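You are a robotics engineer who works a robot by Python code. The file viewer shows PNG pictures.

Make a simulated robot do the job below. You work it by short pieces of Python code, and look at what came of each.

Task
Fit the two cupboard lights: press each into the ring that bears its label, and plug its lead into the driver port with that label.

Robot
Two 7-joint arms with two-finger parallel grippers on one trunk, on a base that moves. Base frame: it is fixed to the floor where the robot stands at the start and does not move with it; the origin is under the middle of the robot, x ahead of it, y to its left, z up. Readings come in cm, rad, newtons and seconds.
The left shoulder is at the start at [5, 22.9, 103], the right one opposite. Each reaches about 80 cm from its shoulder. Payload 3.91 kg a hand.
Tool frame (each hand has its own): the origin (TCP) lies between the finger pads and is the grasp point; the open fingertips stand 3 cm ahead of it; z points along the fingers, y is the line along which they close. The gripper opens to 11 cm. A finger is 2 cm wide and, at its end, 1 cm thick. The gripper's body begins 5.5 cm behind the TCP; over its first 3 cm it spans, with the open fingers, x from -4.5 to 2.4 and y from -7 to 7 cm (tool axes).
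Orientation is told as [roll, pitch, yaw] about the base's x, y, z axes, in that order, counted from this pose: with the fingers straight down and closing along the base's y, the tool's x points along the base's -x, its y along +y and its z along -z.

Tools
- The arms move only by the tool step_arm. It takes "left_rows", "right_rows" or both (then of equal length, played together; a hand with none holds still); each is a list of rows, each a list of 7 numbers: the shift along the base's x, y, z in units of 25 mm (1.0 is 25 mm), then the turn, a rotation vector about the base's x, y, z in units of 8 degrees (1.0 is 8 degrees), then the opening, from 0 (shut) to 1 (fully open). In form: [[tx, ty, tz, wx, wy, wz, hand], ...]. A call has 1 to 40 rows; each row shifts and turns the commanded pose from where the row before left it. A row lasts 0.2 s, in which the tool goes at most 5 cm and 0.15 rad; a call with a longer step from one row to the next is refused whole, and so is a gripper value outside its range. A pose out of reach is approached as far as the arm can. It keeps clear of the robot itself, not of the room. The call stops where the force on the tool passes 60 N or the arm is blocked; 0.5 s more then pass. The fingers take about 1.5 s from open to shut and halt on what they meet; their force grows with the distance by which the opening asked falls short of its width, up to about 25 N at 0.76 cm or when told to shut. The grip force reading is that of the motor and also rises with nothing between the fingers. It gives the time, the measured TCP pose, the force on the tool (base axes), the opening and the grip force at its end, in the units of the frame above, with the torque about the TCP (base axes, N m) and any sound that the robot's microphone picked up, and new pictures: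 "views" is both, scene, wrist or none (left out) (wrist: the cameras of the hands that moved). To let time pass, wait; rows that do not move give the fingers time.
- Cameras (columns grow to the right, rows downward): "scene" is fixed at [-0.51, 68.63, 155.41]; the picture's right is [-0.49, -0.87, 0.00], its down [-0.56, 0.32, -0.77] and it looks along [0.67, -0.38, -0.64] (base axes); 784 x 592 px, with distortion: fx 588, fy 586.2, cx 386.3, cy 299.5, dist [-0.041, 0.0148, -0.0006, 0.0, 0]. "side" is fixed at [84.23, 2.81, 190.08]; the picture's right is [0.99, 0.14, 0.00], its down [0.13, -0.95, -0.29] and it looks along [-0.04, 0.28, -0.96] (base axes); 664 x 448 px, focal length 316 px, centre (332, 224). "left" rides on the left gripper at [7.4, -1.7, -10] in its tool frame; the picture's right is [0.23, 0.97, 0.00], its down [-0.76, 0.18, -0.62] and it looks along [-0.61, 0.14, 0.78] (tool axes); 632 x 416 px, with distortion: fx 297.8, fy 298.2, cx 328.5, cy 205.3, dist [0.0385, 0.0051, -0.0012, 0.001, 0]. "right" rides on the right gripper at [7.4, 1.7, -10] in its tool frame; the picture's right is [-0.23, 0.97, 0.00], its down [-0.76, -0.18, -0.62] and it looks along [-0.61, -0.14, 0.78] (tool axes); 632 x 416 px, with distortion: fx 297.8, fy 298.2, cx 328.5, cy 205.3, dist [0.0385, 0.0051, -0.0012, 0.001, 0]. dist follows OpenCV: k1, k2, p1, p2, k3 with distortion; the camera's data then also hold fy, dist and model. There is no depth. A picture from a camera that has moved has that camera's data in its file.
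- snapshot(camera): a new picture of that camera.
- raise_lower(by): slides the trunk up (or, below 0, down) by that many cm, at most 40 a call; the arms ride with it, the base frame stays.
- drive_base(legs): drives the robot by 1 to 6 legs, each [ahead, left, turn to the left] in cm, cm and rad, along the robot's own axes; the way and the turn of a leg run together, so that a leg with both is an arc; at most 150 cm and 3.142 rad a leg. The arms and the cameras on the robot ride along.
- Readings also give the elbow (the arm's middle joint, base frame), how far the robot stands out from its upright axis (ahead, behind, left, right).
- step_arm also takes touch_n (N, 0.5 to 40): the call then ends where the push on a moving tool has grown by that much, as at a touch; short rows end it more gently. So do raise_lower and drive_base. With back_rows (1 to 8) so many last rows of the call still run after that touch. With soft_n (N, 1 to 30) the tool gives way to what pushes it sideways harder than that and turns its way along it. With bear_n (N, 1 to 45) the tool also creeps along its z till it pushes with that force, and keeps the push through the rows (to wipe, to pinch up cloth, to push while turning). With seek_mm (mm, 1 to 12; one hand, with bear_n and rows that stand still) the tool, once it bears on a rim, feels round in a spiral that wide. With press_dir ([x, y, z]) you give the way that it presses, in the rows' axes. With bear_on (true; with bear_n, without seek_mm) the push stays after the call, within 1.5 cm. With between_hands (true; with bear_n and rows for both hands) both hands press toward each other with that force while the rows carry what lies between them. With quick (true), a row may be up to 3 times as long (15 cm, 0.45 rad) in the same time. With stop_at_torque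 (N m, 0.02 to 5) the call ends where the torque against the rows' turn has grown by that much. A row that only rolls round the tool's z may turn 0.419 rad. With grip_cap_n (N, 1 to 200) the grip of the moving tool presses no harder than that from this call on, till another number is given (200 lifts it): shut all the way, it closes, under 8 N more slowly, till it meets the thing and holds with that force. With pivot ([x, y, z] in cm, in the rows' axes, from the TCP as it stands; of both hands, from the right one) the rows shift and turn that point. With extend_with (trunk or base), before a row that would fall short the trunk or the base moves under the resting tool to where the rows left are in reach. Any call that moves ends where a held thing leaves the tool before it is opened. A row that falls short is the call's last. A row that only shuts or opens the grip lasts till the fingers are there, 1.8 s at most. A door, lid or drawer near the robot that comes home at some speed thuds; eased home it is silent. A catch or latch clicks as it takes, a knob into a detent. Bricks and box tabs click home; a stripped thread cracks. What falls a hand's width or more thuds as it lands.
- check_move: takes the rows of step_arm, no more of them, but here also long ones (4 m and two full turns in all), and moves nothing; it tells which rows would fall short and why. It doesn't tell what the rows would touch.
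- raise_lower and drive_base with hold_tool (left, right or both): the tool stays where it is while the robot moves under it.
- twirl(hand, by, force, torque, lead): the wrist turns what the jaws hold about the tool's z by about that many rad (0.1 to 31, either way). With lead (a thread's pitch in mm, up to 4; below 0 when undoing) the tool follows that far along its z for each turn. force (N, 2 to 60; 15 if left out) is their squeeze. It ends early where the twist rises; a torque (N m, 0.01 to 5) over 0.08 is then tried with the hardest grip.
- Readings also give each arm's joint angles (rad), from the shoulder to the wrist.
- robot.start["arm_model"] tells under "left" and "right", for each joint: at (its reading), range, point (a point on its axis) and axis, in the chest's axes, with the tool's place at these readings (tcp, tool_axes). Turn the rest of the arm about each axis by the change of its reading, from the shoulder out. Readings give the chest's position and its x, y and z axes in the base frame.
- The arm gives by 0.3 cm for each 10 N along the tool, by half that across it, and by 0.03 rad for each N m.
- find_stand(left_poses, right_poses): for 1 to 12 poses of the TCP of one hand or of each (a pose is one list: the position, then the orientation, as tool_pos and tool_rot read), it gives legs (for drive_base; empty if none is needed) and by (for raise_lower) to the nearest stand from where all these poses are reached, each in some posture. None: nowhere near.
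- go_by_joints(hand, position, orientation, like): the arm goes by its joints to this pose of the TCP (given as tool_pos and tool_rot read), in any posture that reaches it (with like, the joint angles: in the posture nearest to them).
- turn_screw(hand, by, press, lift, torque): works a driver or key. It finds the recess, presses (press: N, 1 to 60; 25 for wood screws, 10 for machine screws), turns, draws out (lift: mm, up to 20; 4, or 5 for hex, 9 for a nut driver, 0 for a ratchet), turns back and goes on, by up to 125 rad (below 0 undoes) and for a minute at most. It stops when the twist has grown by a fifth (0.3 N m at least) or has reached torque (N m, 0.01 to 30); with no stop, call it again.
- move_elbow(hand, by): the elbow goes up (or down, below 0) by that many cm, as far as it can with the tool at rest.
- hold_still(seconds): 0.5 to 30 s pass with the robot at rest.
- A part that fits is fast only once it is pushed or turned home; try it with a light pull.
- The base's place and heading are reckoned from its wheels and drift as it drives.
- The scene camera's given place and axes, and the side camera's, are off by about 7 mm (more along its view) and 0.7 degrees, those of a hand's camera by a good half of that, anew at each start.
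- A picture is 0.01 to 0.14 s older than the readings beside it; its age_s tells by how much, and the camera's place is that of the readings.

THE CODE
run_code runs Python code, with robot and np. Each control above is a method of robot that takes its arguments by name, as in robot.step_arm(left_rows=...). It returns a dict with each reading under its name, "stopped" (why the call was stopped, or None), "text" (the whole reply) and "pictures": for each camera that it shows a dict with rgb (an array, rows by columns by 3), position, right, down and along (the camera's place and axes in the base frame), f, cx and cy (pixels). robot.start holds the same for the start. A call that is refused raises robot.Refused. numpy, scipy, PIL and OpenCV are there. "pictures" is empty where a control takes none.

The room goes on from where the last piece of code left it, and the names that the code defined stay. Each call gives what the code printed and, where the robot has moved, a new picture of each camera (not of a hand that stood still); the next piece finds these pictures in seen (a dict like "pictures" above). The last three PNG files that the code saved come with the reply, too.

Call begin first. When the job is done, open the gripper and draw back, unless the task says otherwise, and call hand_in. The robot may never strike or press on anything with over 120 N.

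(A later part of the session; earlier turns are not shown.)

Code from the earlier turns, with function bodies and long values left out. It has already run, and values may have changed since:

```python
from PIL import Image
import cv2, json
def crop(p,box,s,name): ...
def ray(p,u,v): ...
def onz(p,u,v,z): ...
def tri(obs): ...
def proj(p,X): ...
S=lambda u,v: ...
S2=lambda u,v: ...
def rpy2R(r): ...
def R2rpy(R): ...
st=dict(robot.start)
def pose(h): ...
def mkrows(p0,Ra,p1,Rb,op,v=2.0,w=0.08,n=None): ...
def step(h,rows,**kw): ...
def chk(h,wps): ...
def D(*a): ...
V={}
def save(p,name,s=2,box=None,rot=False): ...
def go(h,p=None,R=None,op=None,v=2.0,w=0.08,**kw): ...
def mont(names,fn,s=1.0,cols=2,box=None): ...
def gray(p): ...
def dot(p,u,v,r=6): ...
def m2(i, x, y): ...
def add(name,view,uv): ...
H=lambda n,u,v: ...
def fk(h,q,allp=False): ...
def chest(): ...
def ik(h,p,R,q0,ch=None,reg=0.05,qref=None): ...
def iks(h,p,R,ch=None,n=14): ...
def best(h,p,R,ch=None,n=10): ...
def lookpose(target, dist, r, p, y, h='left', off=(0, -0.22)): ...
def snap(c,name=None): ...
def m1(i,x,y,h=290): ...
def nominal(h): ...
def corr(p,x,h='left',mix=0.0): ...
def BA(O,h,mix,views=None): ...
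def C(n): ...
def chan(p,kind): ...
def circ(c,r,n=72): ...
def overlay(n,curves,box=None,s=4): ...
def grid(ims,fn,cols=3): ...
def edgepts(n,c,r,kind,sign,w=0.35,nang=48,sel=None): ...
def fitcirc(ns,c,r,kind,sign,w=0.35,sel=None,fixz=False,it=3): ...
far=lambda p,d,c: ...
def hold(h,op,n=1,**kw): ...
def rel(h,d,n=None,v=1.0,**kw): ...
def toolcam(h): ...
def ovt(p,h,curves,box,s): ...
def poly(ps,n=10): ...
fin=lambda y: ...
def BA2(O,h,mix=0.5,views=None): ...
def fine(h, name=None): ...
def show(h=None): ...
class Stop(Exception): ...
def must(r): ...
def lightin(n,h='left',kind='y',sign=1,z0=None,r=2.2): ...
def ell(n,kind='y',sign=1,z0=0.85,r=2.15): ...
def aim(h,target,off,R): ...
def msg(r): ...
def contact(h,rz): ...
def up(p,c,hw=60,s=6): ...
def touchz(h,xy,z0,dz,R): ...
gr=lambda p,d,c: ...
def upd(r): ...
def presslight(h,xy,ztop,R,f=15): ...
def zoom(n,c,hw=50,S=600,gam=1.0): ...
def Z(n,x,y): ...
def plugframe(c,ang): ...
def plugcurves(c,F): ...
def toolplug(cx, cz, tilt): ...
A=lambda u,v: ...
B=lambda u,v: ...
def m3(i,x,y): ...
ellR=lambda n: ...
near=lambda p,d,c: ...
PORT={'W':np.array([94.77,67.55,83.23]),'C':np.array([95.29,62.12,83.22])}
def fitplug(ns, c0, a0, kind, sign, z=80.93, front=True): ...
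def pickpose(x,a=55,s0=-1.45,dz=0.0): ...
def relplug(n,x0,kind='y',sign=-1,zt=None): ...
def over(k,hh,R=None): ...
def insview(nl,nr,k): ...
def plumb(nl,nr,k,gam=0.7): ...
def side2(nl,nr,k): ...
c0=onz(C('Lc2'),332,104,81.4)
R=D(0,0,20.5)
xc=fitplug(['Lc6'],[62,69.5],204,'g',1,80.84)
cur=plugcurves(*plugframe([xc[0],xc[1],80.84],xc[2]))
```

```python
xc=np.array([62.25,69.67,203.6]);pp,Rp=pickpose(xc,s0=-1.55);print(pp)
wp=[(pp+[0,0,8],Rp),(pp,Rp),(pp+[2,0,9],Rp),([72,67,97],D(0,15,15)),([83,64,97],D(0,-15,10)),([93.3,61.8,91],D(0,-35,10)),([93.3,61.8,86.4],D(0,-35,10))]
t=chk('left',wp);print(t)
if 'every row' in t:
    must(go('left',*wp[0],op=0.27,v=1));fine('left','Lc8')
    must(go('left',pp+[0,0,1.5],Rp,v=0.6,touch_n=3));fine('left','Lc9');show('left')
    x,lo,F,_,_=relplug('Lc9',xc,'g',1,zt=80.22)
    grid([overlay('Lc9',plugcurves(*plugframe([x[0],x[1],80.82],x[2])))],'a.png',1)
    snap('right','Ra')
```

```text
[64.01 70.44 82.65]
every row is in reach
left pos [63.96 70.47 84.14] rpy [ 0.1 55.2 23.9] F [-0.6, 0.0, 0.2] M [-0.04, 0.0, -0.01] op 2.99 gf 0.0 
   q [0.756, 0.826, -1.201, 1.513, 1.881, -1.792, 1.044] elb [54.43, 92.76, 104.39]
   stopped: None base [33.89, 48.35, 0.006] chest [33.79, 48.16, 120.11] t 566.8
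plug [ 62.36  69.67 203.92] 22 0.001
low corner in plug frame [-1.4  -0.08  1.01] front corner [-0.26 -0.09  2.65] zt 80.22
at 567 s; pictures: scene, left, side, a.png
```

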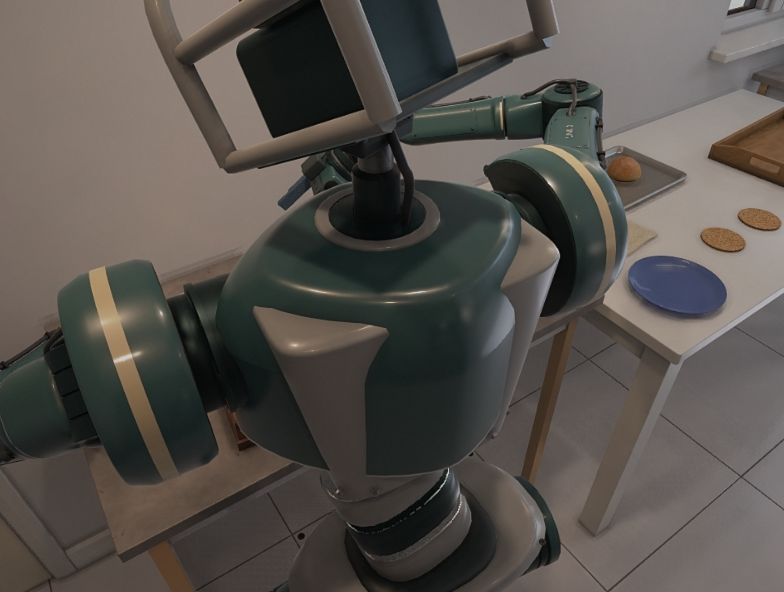

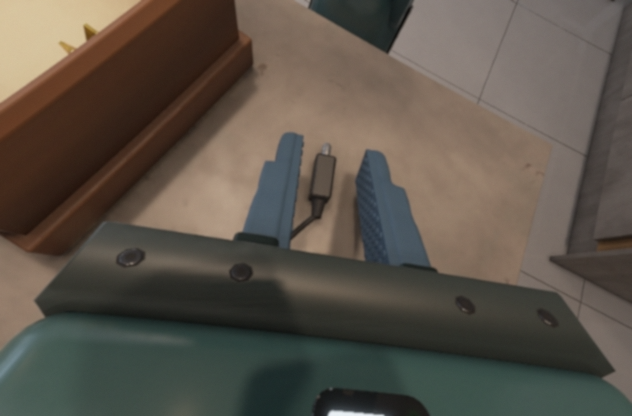

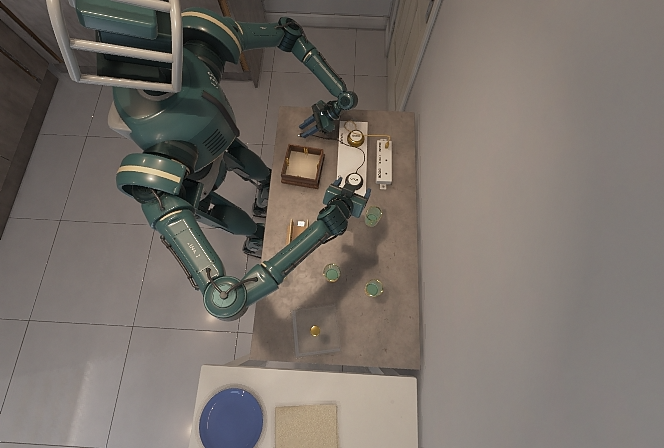

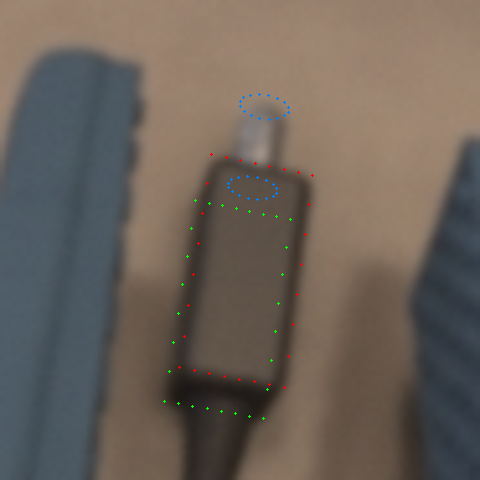

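```python
rel('left',F@np.array([-1.52-lo[0],-lo[1],0]))
r=rel('left',[0,0,-2.0],n=25,touch_n=2.5);rel('left',[0,0,0.06]);fine('left','Lc10');show('left')
x,lo,F,(cT,FT),zt=relplug('Lc10',x,'g',1);print(cT,FT)
if abs(lo[0]+1.5)<0.13 and abs(lo[1])<0.2 and pose('left')[0][2]<82.75:
    hold('left',0.15,1);hold('left',0,1);hold('left',0,2);fine('left','Lc11');show('left')
    must(rel('left',[0.3,0,1.5],n=6));fine('left','Lc12');show('left')
    upd(robot.hold_still(seconds=3));fine('left','Lc13')
    cT[1]=0;cur=plugcurves(cT,FT)
    grid([ovt(V[n],'left',cur,(295,115,370,215),6) for n in['Lc10','Lc11','Lc12','Lc13']],'a.png',4)
```

```text
STOP stopped in row 23 (left hand): the force on the tool changed by as much as was asked; the commanded pose now lies on the row's line, as far along as the tool got
left pos [64.05 70.49 82.48] rpy [ 0.2 55.2 23.9] F [0.5, 0.6, 0.3] M [0.0, 0.02, 0.01] op 3.0 gf 0.0 
   q [0.742, 0.798, -1.21, 1.463, 1.855, -1.78, 1.009] elb [54.63, 92.03, 103.63]
   stopped: None base [33.89, 48.35, 0.006] chest [33.79, 48.15, 120.11] t 573.1
plug [ 62.32  69.79 204.17] 22 0.004
low corner in plug frame [-1.48  0.06 -0.6 ] front corner [-0.34  0.05  1.04] zt 80.16863607934243
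[-0.35  0.05  2.51] [[ 0.57 -0.    0.82]
 [-0.01 -1.    0.  ]
 [ 0.82 -0.01 -0.57]]
left pos [64.12 70.43 82.64] rpy [ 0.2 55.3 23.8] F [0.9, -0.7, 0.1] M [0.01, 0.0, -0.01] op 1.11 gf 25.3 
   q [0.742, 0.799, -1.21, 1.464, 1.857, -1.782, 1.011] elb [54.76, 92.22, 103.67]
   stopped: None base [33.89, 48.35, 0.006] chest [33.79, 48.15, 120.11] t 575.3
left pos [64.36 70.45 84.06] rpy [ 0.1 55.2 23.9] F [0.1, -0.9, 0.7] M [0.02, 0.01, 0.01] op 1.1 gf 25.2 
   q [0.759, 0.813, -1.196, 1.494, 1.876, -1.801, 1.04] elb [54.91, 92.43, 104.28]
   stopped: None base [33.89, 48.35, 0.006] chest [33.79, 48.15, 120.11] t 577.3
at 581 s; pictures: scene, left, side, a.png
```

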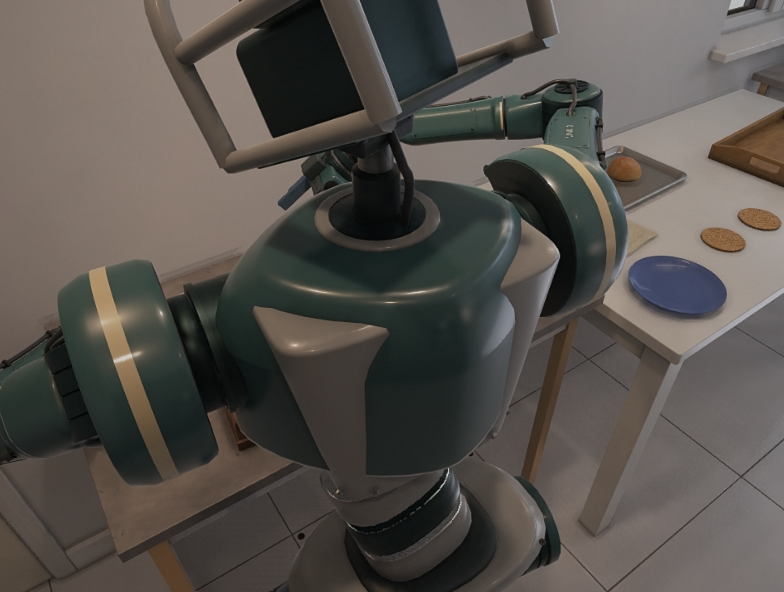

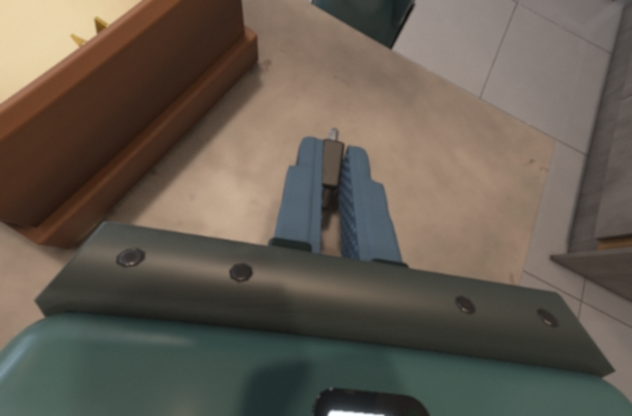

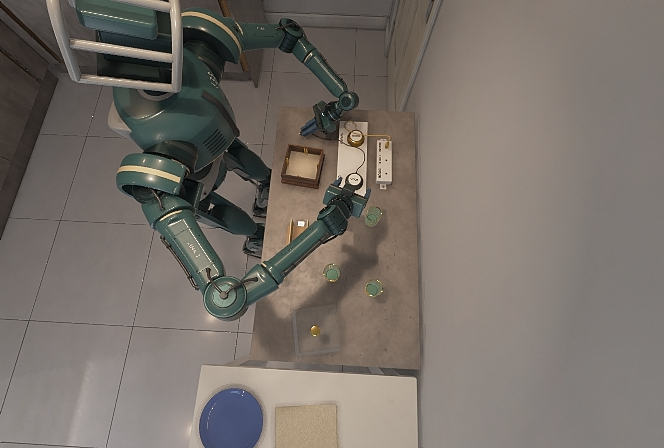

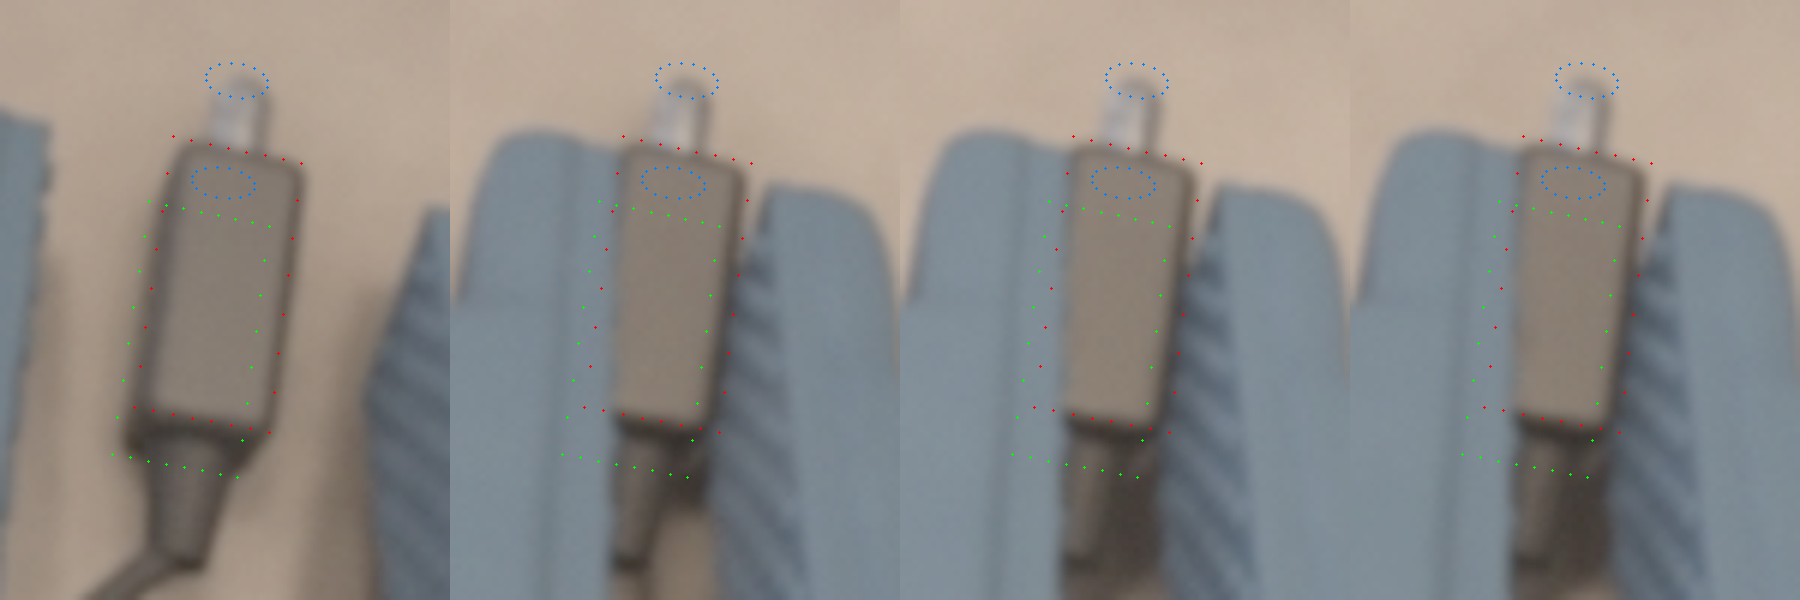

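```python
dT=FT[:,0].copy();dT[1]=0;dT/=np.linalg.norm(dT);TIP=cT+dT*2.15;bang=np.degrees(np.arctan2(dT[0],dT[2]));print(TIP,bang)
must(go('left',[67,69.5,88],D(0,50,22),v=0.7,w=0.05))
must(go('left',[72,67,91],D(0,35,15),v=0.7,w=0.05));fine('left','La');fine('right','Ra')
must(go('left',[78,64,93],D(0,12,10),v=0.7,w=0.05));fine('left','Lb');fine('right','Rb');show('left')
mont(['La','Ra','Lb','Rb'],'a.png',1.4,2,(0,0,632,290))
```

```text
[0.88 0.   4.27] 34.814530977767426
left pos [78.16 63.77 92.94] rpy [ 0.1 12.1 10.2] F [0.1, -0.9, -0.1] M [-0.05, 0.0, -0.02] op 1.1 gf 25.6 
   q [1.157, 0.621, -1.269, 1.637, 1.436, -1.733, 1.15] elb [62.97, 87.79, 109.84]
   stopped: None base [33.89, 48.35, 0.006] chest [33.85, 48.23, 120.09] t 589.5
at 589 s; pictures: scene, left, side, a.png
```

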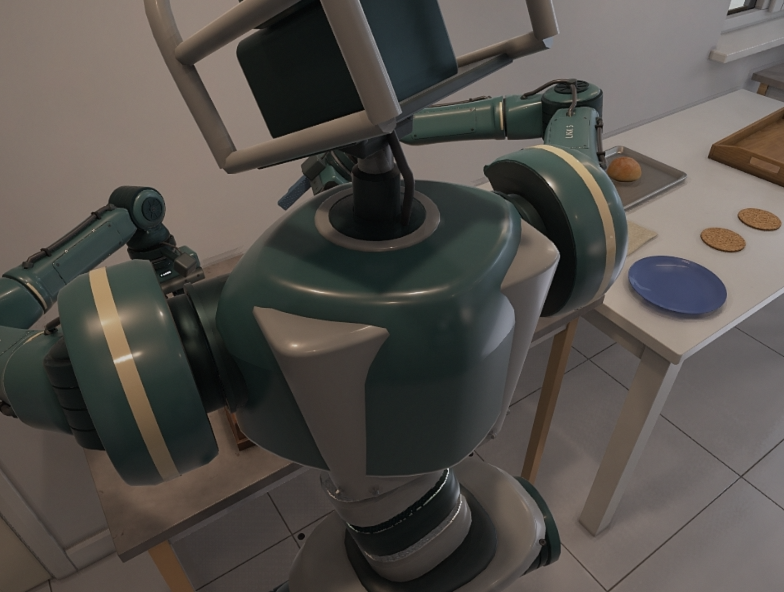

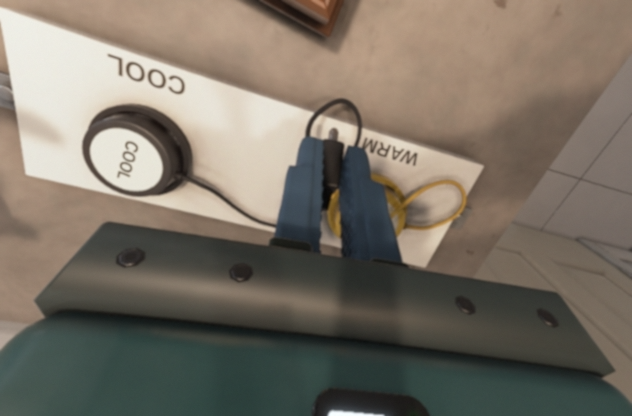

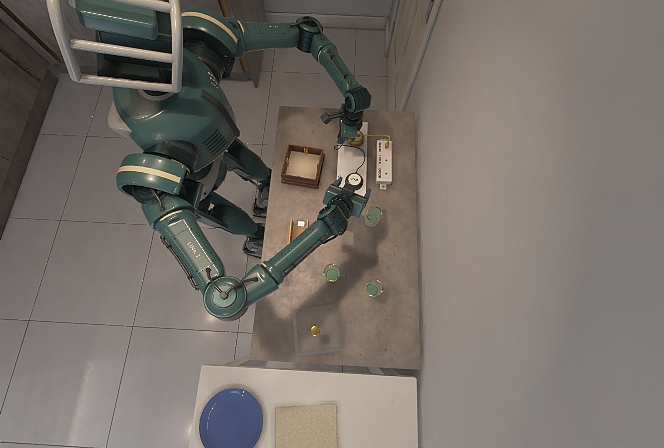

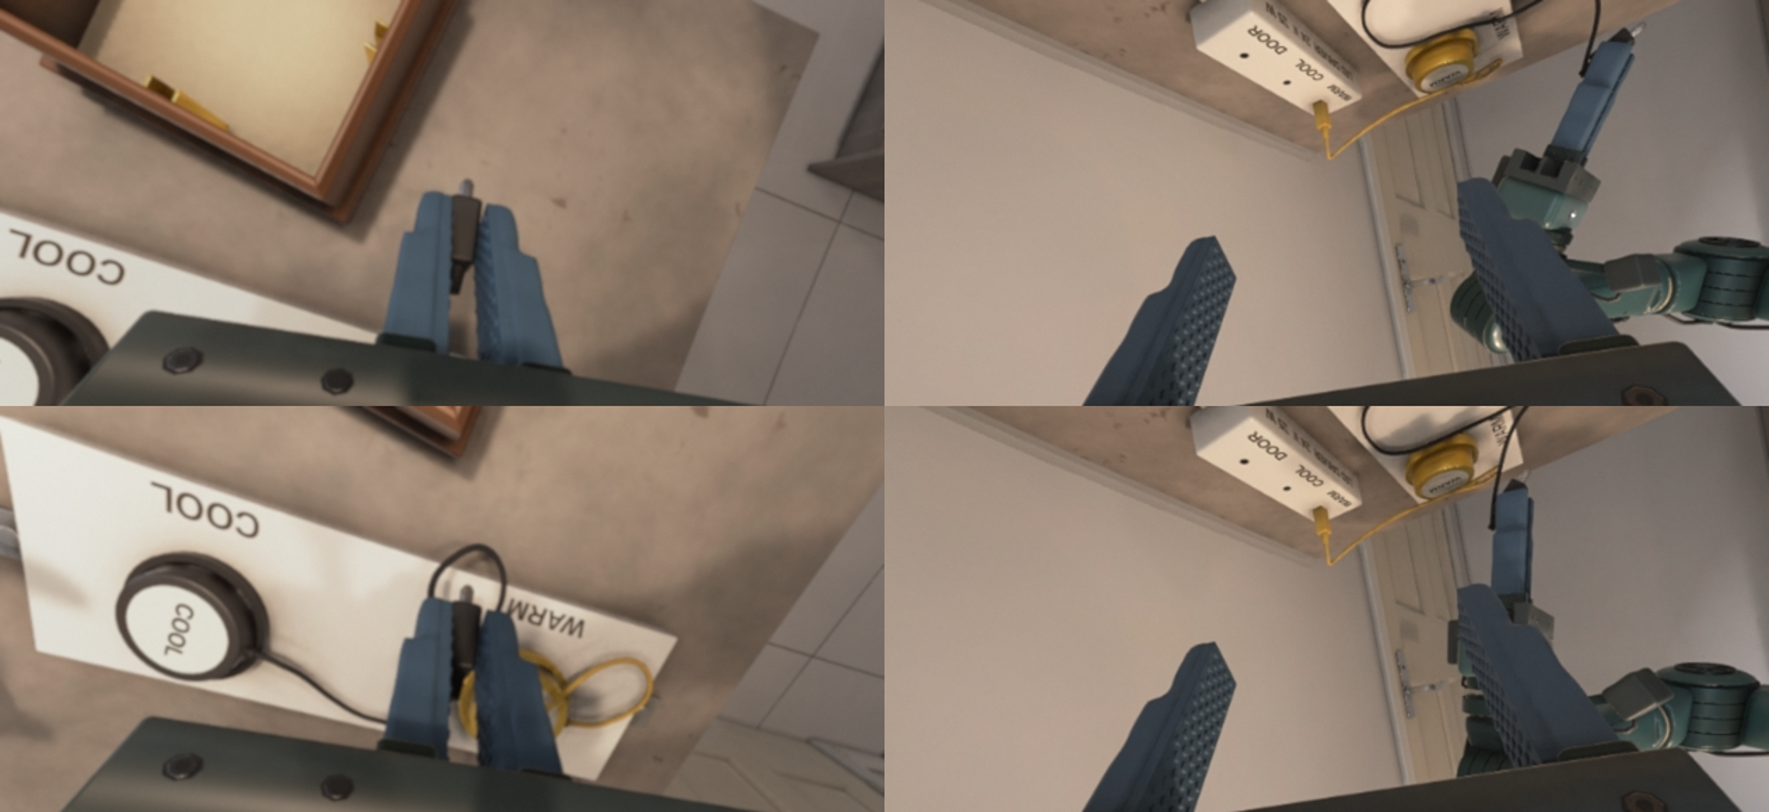

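```python
Ri=D(0,-bang,10)
must(go('left',[85,62.5,94.5],D(0,-12,10),v=0.7,w=0.05));fine('left','La');fine('right','Ra')
must(go('left',over('C',4.5),Ri,v=0.7,w=0.05));fine('left','Lb');fine('right','Rb');show('left')
mont(['La','Ra','Lb','Rb'],'a.png',1.4,2,(0,0,632,290))
```

```text
left pos [93.64 61.69 91.61] rpy [  0.2 -34.6   9.8] F [0.6, -0.7, -0.3] M [0.02, 0.0, 0.0] op 1.1 gf 24.9 
   q [1.197, 0.483, -1.435, 1.499, 0.668, -1.297, 1.272] elb [65.09, 84.0, 109.66]
   stopped: None base [33.89, 48.35, 0.006] chest [33.85, 48.36, 119.98] t 597.3
at 597 s; pictures: scene, left, side, a.png
```

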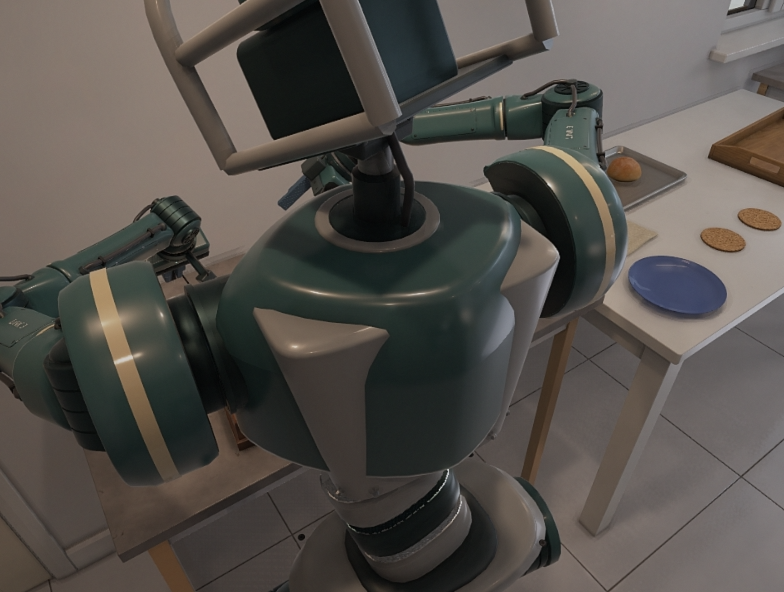

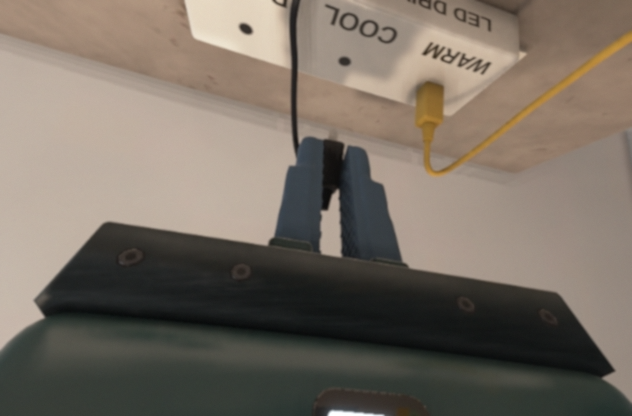

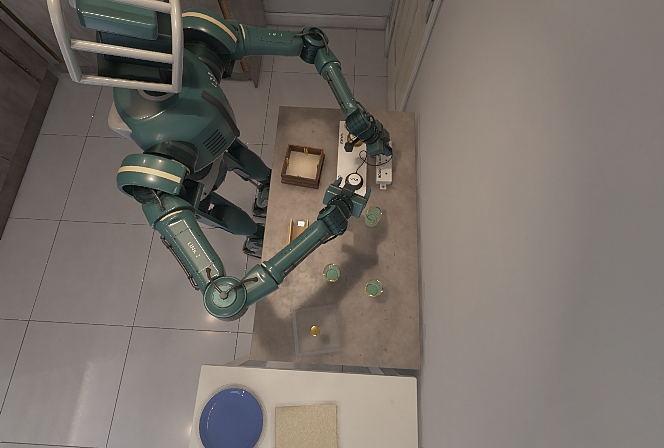

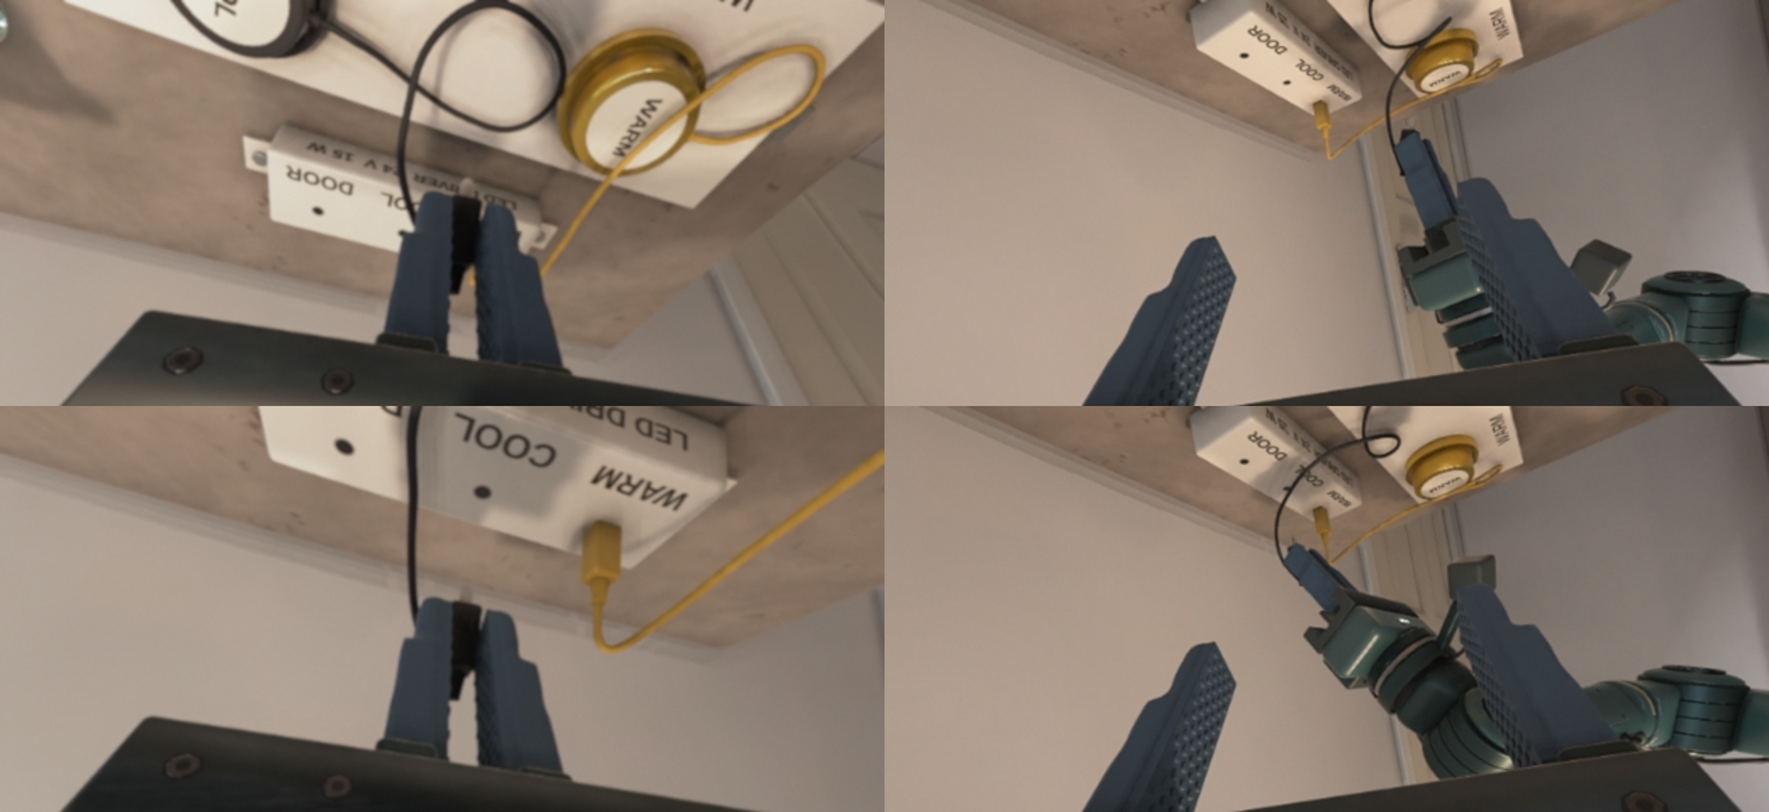

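```python
pR=np.array([93.5,44.5,96]);RR=D(0,-52,88)
t=chk('right',[([89,41,100],RR),(pR,RR)]);print(t)
if 'every row' in t:
    go('right',[89,41,100],RR);go('right',pR,RR,v=1);show('right')
must(go('left',over('C',2)+[-0.1,0,0],Ri,v=0.5,touch_n=3));fine('left')
must(go('left',over('C',0.75)+[-0.1,0,0],Ri,v=0.3,touch_n=3));fine('left','Lj1');fine('right','Rj1');show('left')
res=plumb('Lj1','Rj1','C')
```

```text
every row is in reach
right pos [93.72 44.52 96.1 ] rpy [ -0.1 -51.9  87.8] F [-0.1, 0.1, -0.3] M [0.0, 0.0, -0.03] op 8.21 gf 0.1 
   q [1.34, 0.41, -1.553, 0.981, 2.316, -0.974, -1.307] elb [67.38, 15.32, 113.33]
   stopped: None base [33.89, 48.36, 0.006] chest [33.84, 48.35, 119.99] t 600.3
left pos [93.53 61.75 88.08] rpy [ -0.2 -35.   10. ] F [1.0, 0.1, -0.4] M [-0.02, 0.0, 0.01] op 1.1 gf 25.0 
   q [1.133, 0.469, -1.45, 1.452, 0.606, -1.229, 1.295] elb [64.67, 83.65, 108.23]
   stopped: None base [33.89, 48.35, 0.006] chest [33.85, 48.36, 119.99] t 604.5
Lj1 hole [95.28 62.03 83.22] image-right (after turning over) = [ 0.3  -0.95  0.  ] px per mm 18.7
Rj1 hole [95.65 61.41 82.92] image-right (after turning over) = [ 0.99 -0.15  0.  ] px per mm 14.2
at 605 s; pictures: scene, right, left, side, a.png
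```

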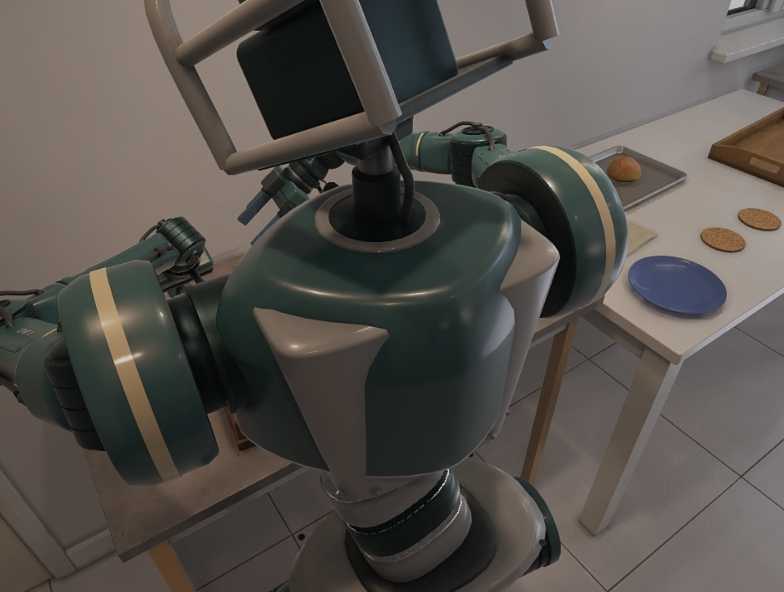

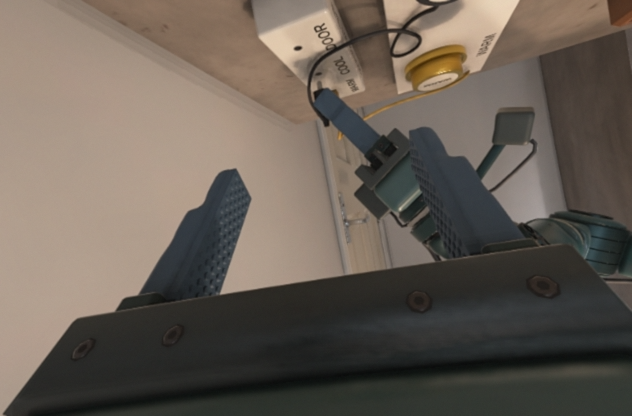

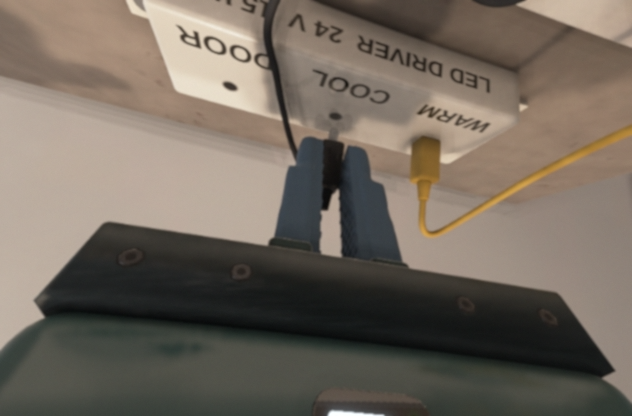

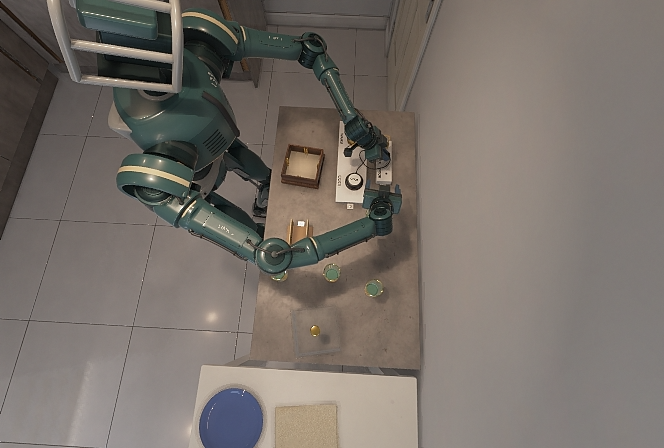

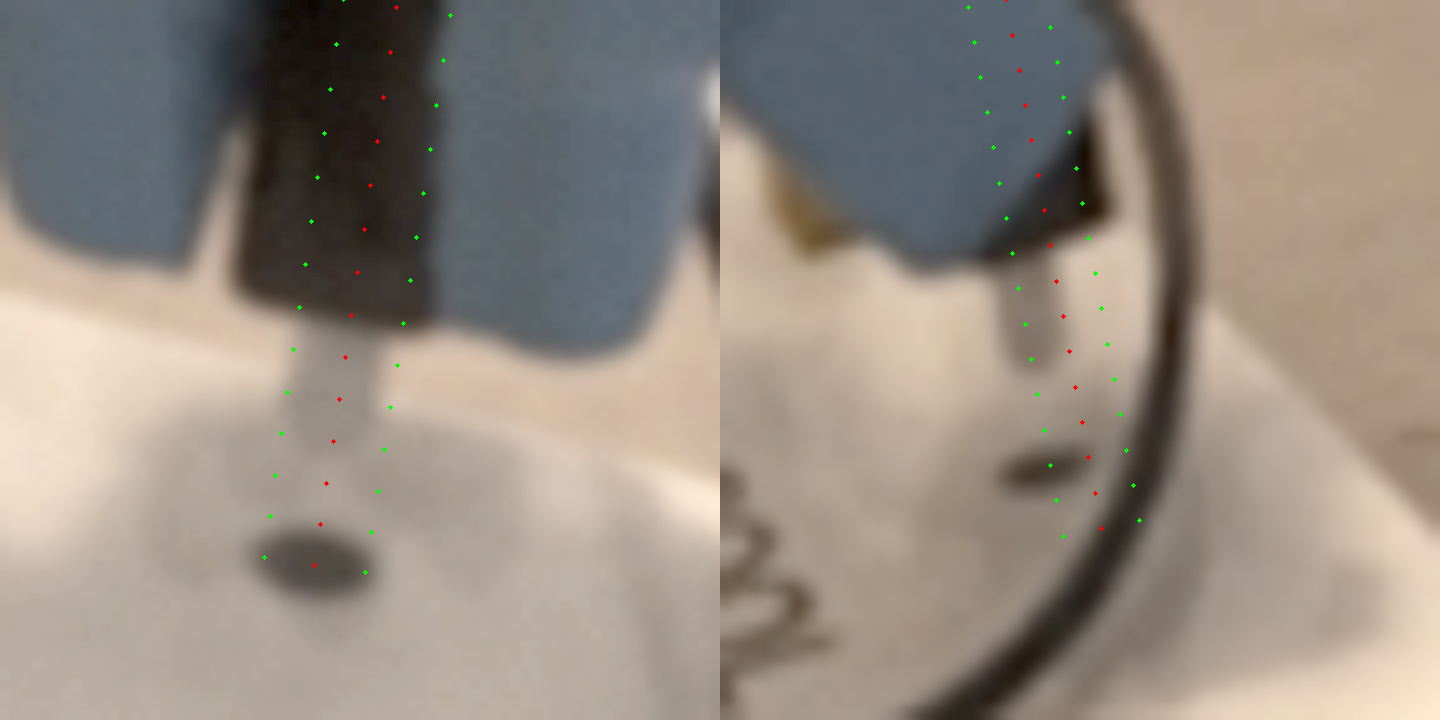

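```python
holeR=proj(C('Rj1'),res['Rj1'])[0]+np.array([(1101-1046),(528-470)])/(720/52)
holeR=dot(V['Rj1'],*holeR,r=3);print(holeR)
def plumb2(nl,nr,k,gam=0.7):
    out=[]
    for n,zz,hw in((nl,PORT[k][2],36),(nr,PORT[k][2]-0.3,26)):
        p=C(n);uv=dot(V[n],*proj(p,PORT[k])[0],r=8) if n==nl else holeR;Q=onz(p,*uv,zz)
        ln=np.array([Q+[0,0,h] for h in np.arange(0,4.01,0.25)])
        c0=proj(p,Q+[0,0,1.3])[0];box=(int(c0[0])-hw,int(c0[1])-hw,int(c0[0])+hw,int(c0[1])+hw);s=720/(2*hw)
        im=np.array(Image.fromarray(np.asarray(p['rgb']).astype(np.uint8)).crop(box).resize((720,720),Image.BICUBIC)).astype(float)
        im=(255*np.clip((im-im.min())/(im.max()-im.min()),0,1)**gam).astype(np.uint8)
        side=np.cross(Q-p['position'],[0,0,1]);side/=np.linalg.norm(side)
        for off,col in((0,(255,0,0)),(.275,(0,255,0)),(-.275,(0,255,0))):
            for u,v in proj(p,ln+side*off): cv2.circle(im,(int(round((u+.5-box[0])*s-.5)),int(round((v+.5-box[1])*s-.5))),2,col,-1)
        out.append(im[::-1,::-1])
    grid(out,'a.png',2)
must(rel('left',[-0.11,-0.06,-0.3],n=3,touch_n=3));fine('left','Lj2');fine('right','Rj2');show('left')
plumb2('Lj2','Rj2','C')
```

```text
(np.float64(318.00541496297933), np.float64(73.48874645448852))
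left pos [93.38 61.71 87.83] rpy [  0.1 -34.7  10.2] F [-0.9, -0.1, 0.0] M [0.04, -0.02, -0.01] op 1.1 gf 25.3 
   q [1.134, 0.464, -1.466, 1.443, 0.606, -1.222, 1.307] elb [64.86, 83.67, 108.31]
   stopped: None base [33.89, 48.35, 0.006] chest [33.84, 48.26, 120.25] t 606.8
at 607 s; pictures: scene, side, a.png
```

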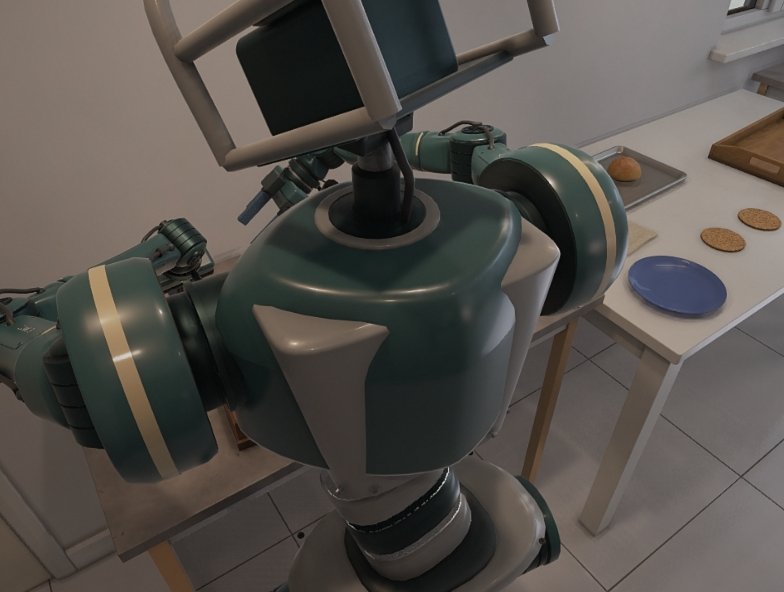

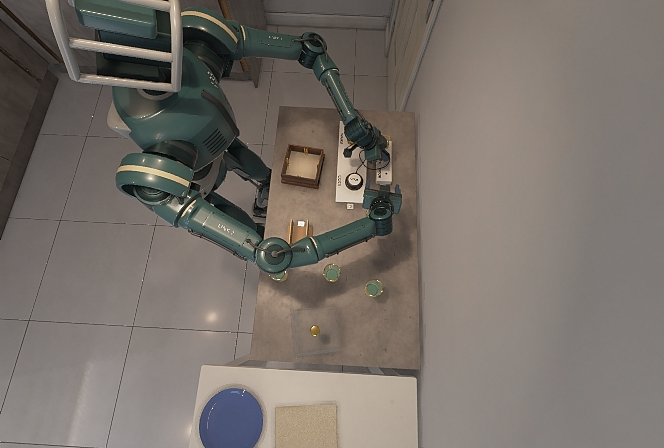

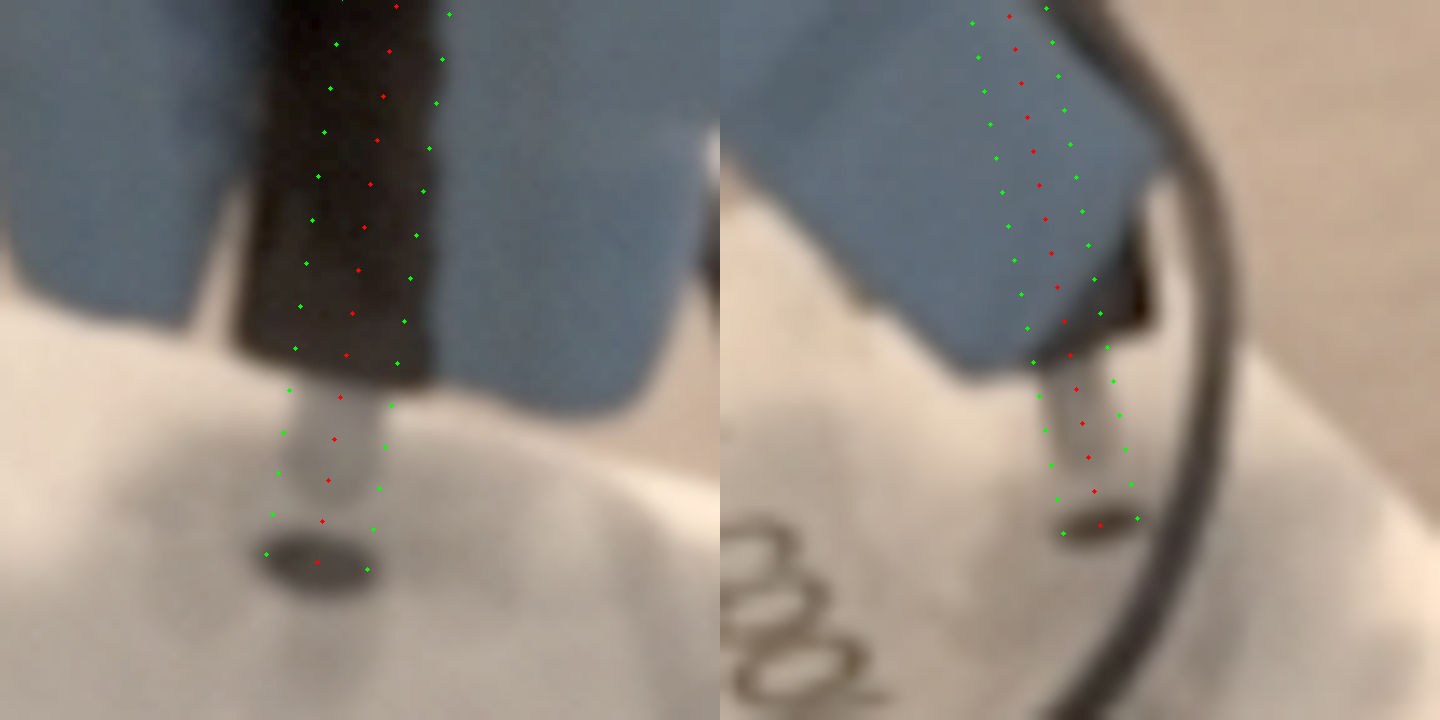

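```python
r=rel('left',[0,0,-1.5],n=20,touch_n=4);fine('left','Lj3');fine('right','Rj3');show('left')
grid(side2('Lj3','Rj3','C'),'a.png',2)
```

```text
STOP stopped in row 12 (left hand): the force on the tool changed by as much as was asked; the commanded pose now lies on the row's line, as far along as the tool got
left pos [93.43 61.74 87.07] rpy [  0.2 -34.9  10.1] F [2.3, -1.5, 0.4] M [-0.01, -0.1, 0.0] op 1.1 gf 25.8 
   q [1.121, 0.461, -1.468, 1.433, 0.592, -1.21, 1.311] elb [64.69, 83.36, 107.95]
   stopped: None base [33.89, 48.35, 0.006] chest [33.87, 48.25, 120.25] t 610.6
at 611 s; pictures: scene, left, side, a.png
```

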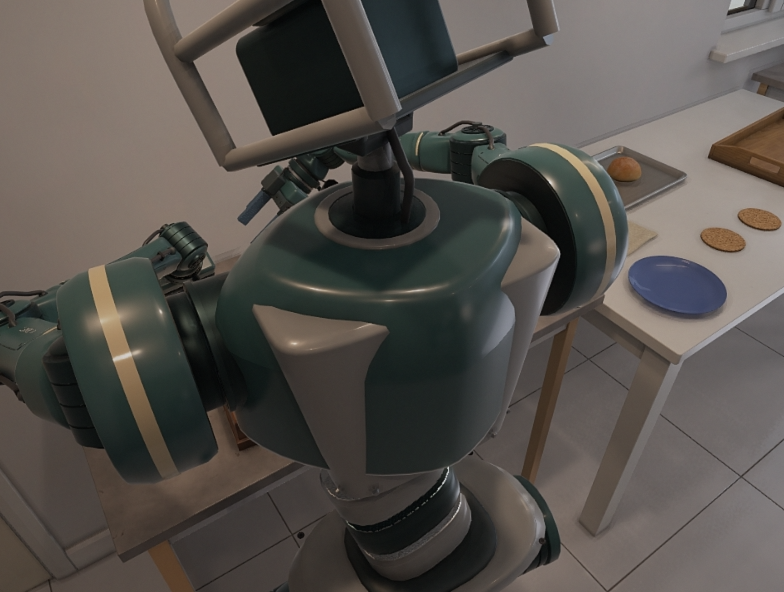

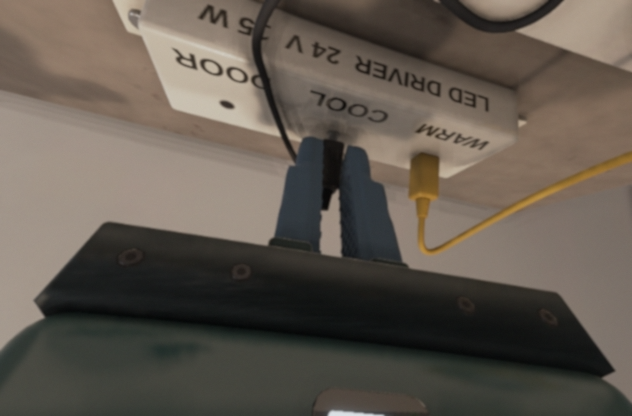

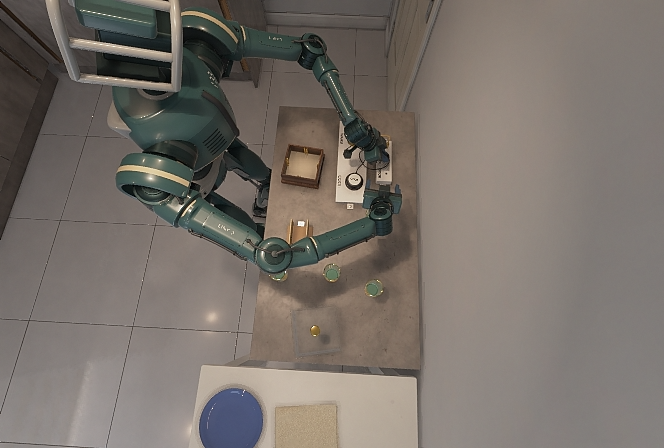

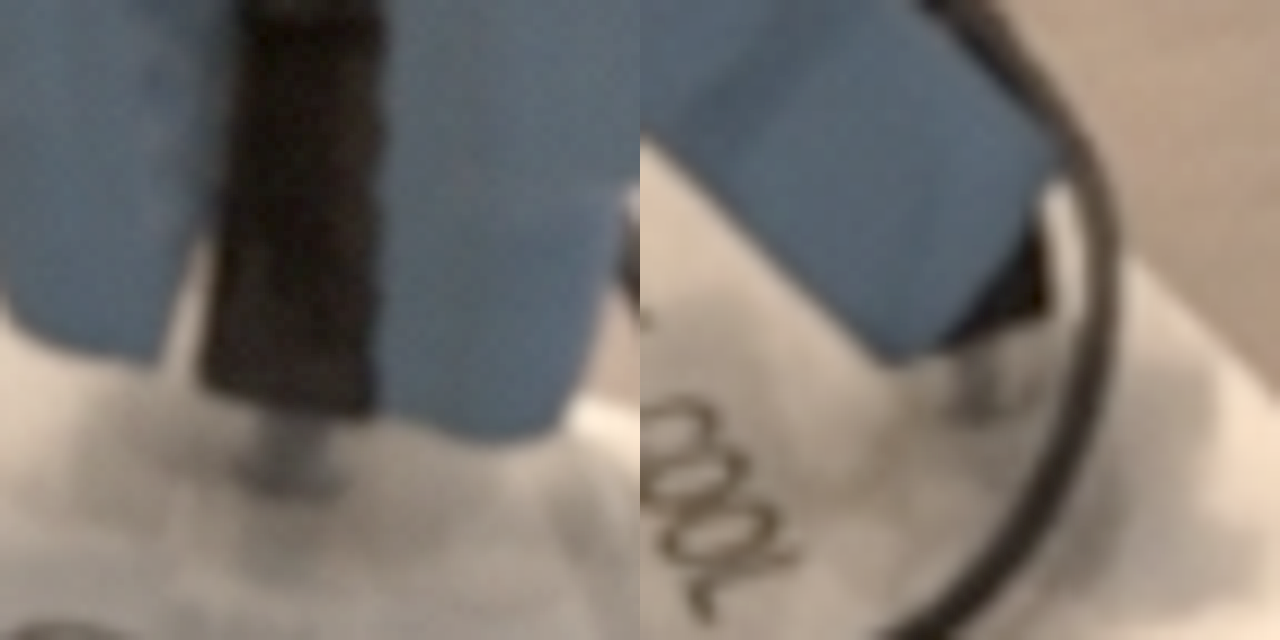

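```python
for f in(6,10,14,17):
    r=hold('left',0,8,bear_n=f,press_dir=[0,0,-1],bear_on=True);print(f,st['left_tool_pos'],st['left_force'],st['left_moment'],st['left_opening'])
    if st['left_tool_pos'][2]<86.65 or 'heard' in r['text']: break
snap('left','Lj4');snap('right','Rj4')
grid(side2('Lj4','Rj4','C'),'a.png',2)
```

```text
6 [93.43, 61.75, 87.03] [2.0, -0.5, 6.4] [0.05, -0.17, -0.03] 1.1
10 [93.37, 61.74, 86.78] [-0.9, -0.3, 9.3] [0.04, -0.21, -0.03] 1.1
   >> heard: snap t 616.0
14 [93.38, 61.81, 86.43] [-1.9, -0.7, 13.5] [0.05, -0.14, 0.01] 1.1
at 616 s; pictures: scene, left, side, a.png
```

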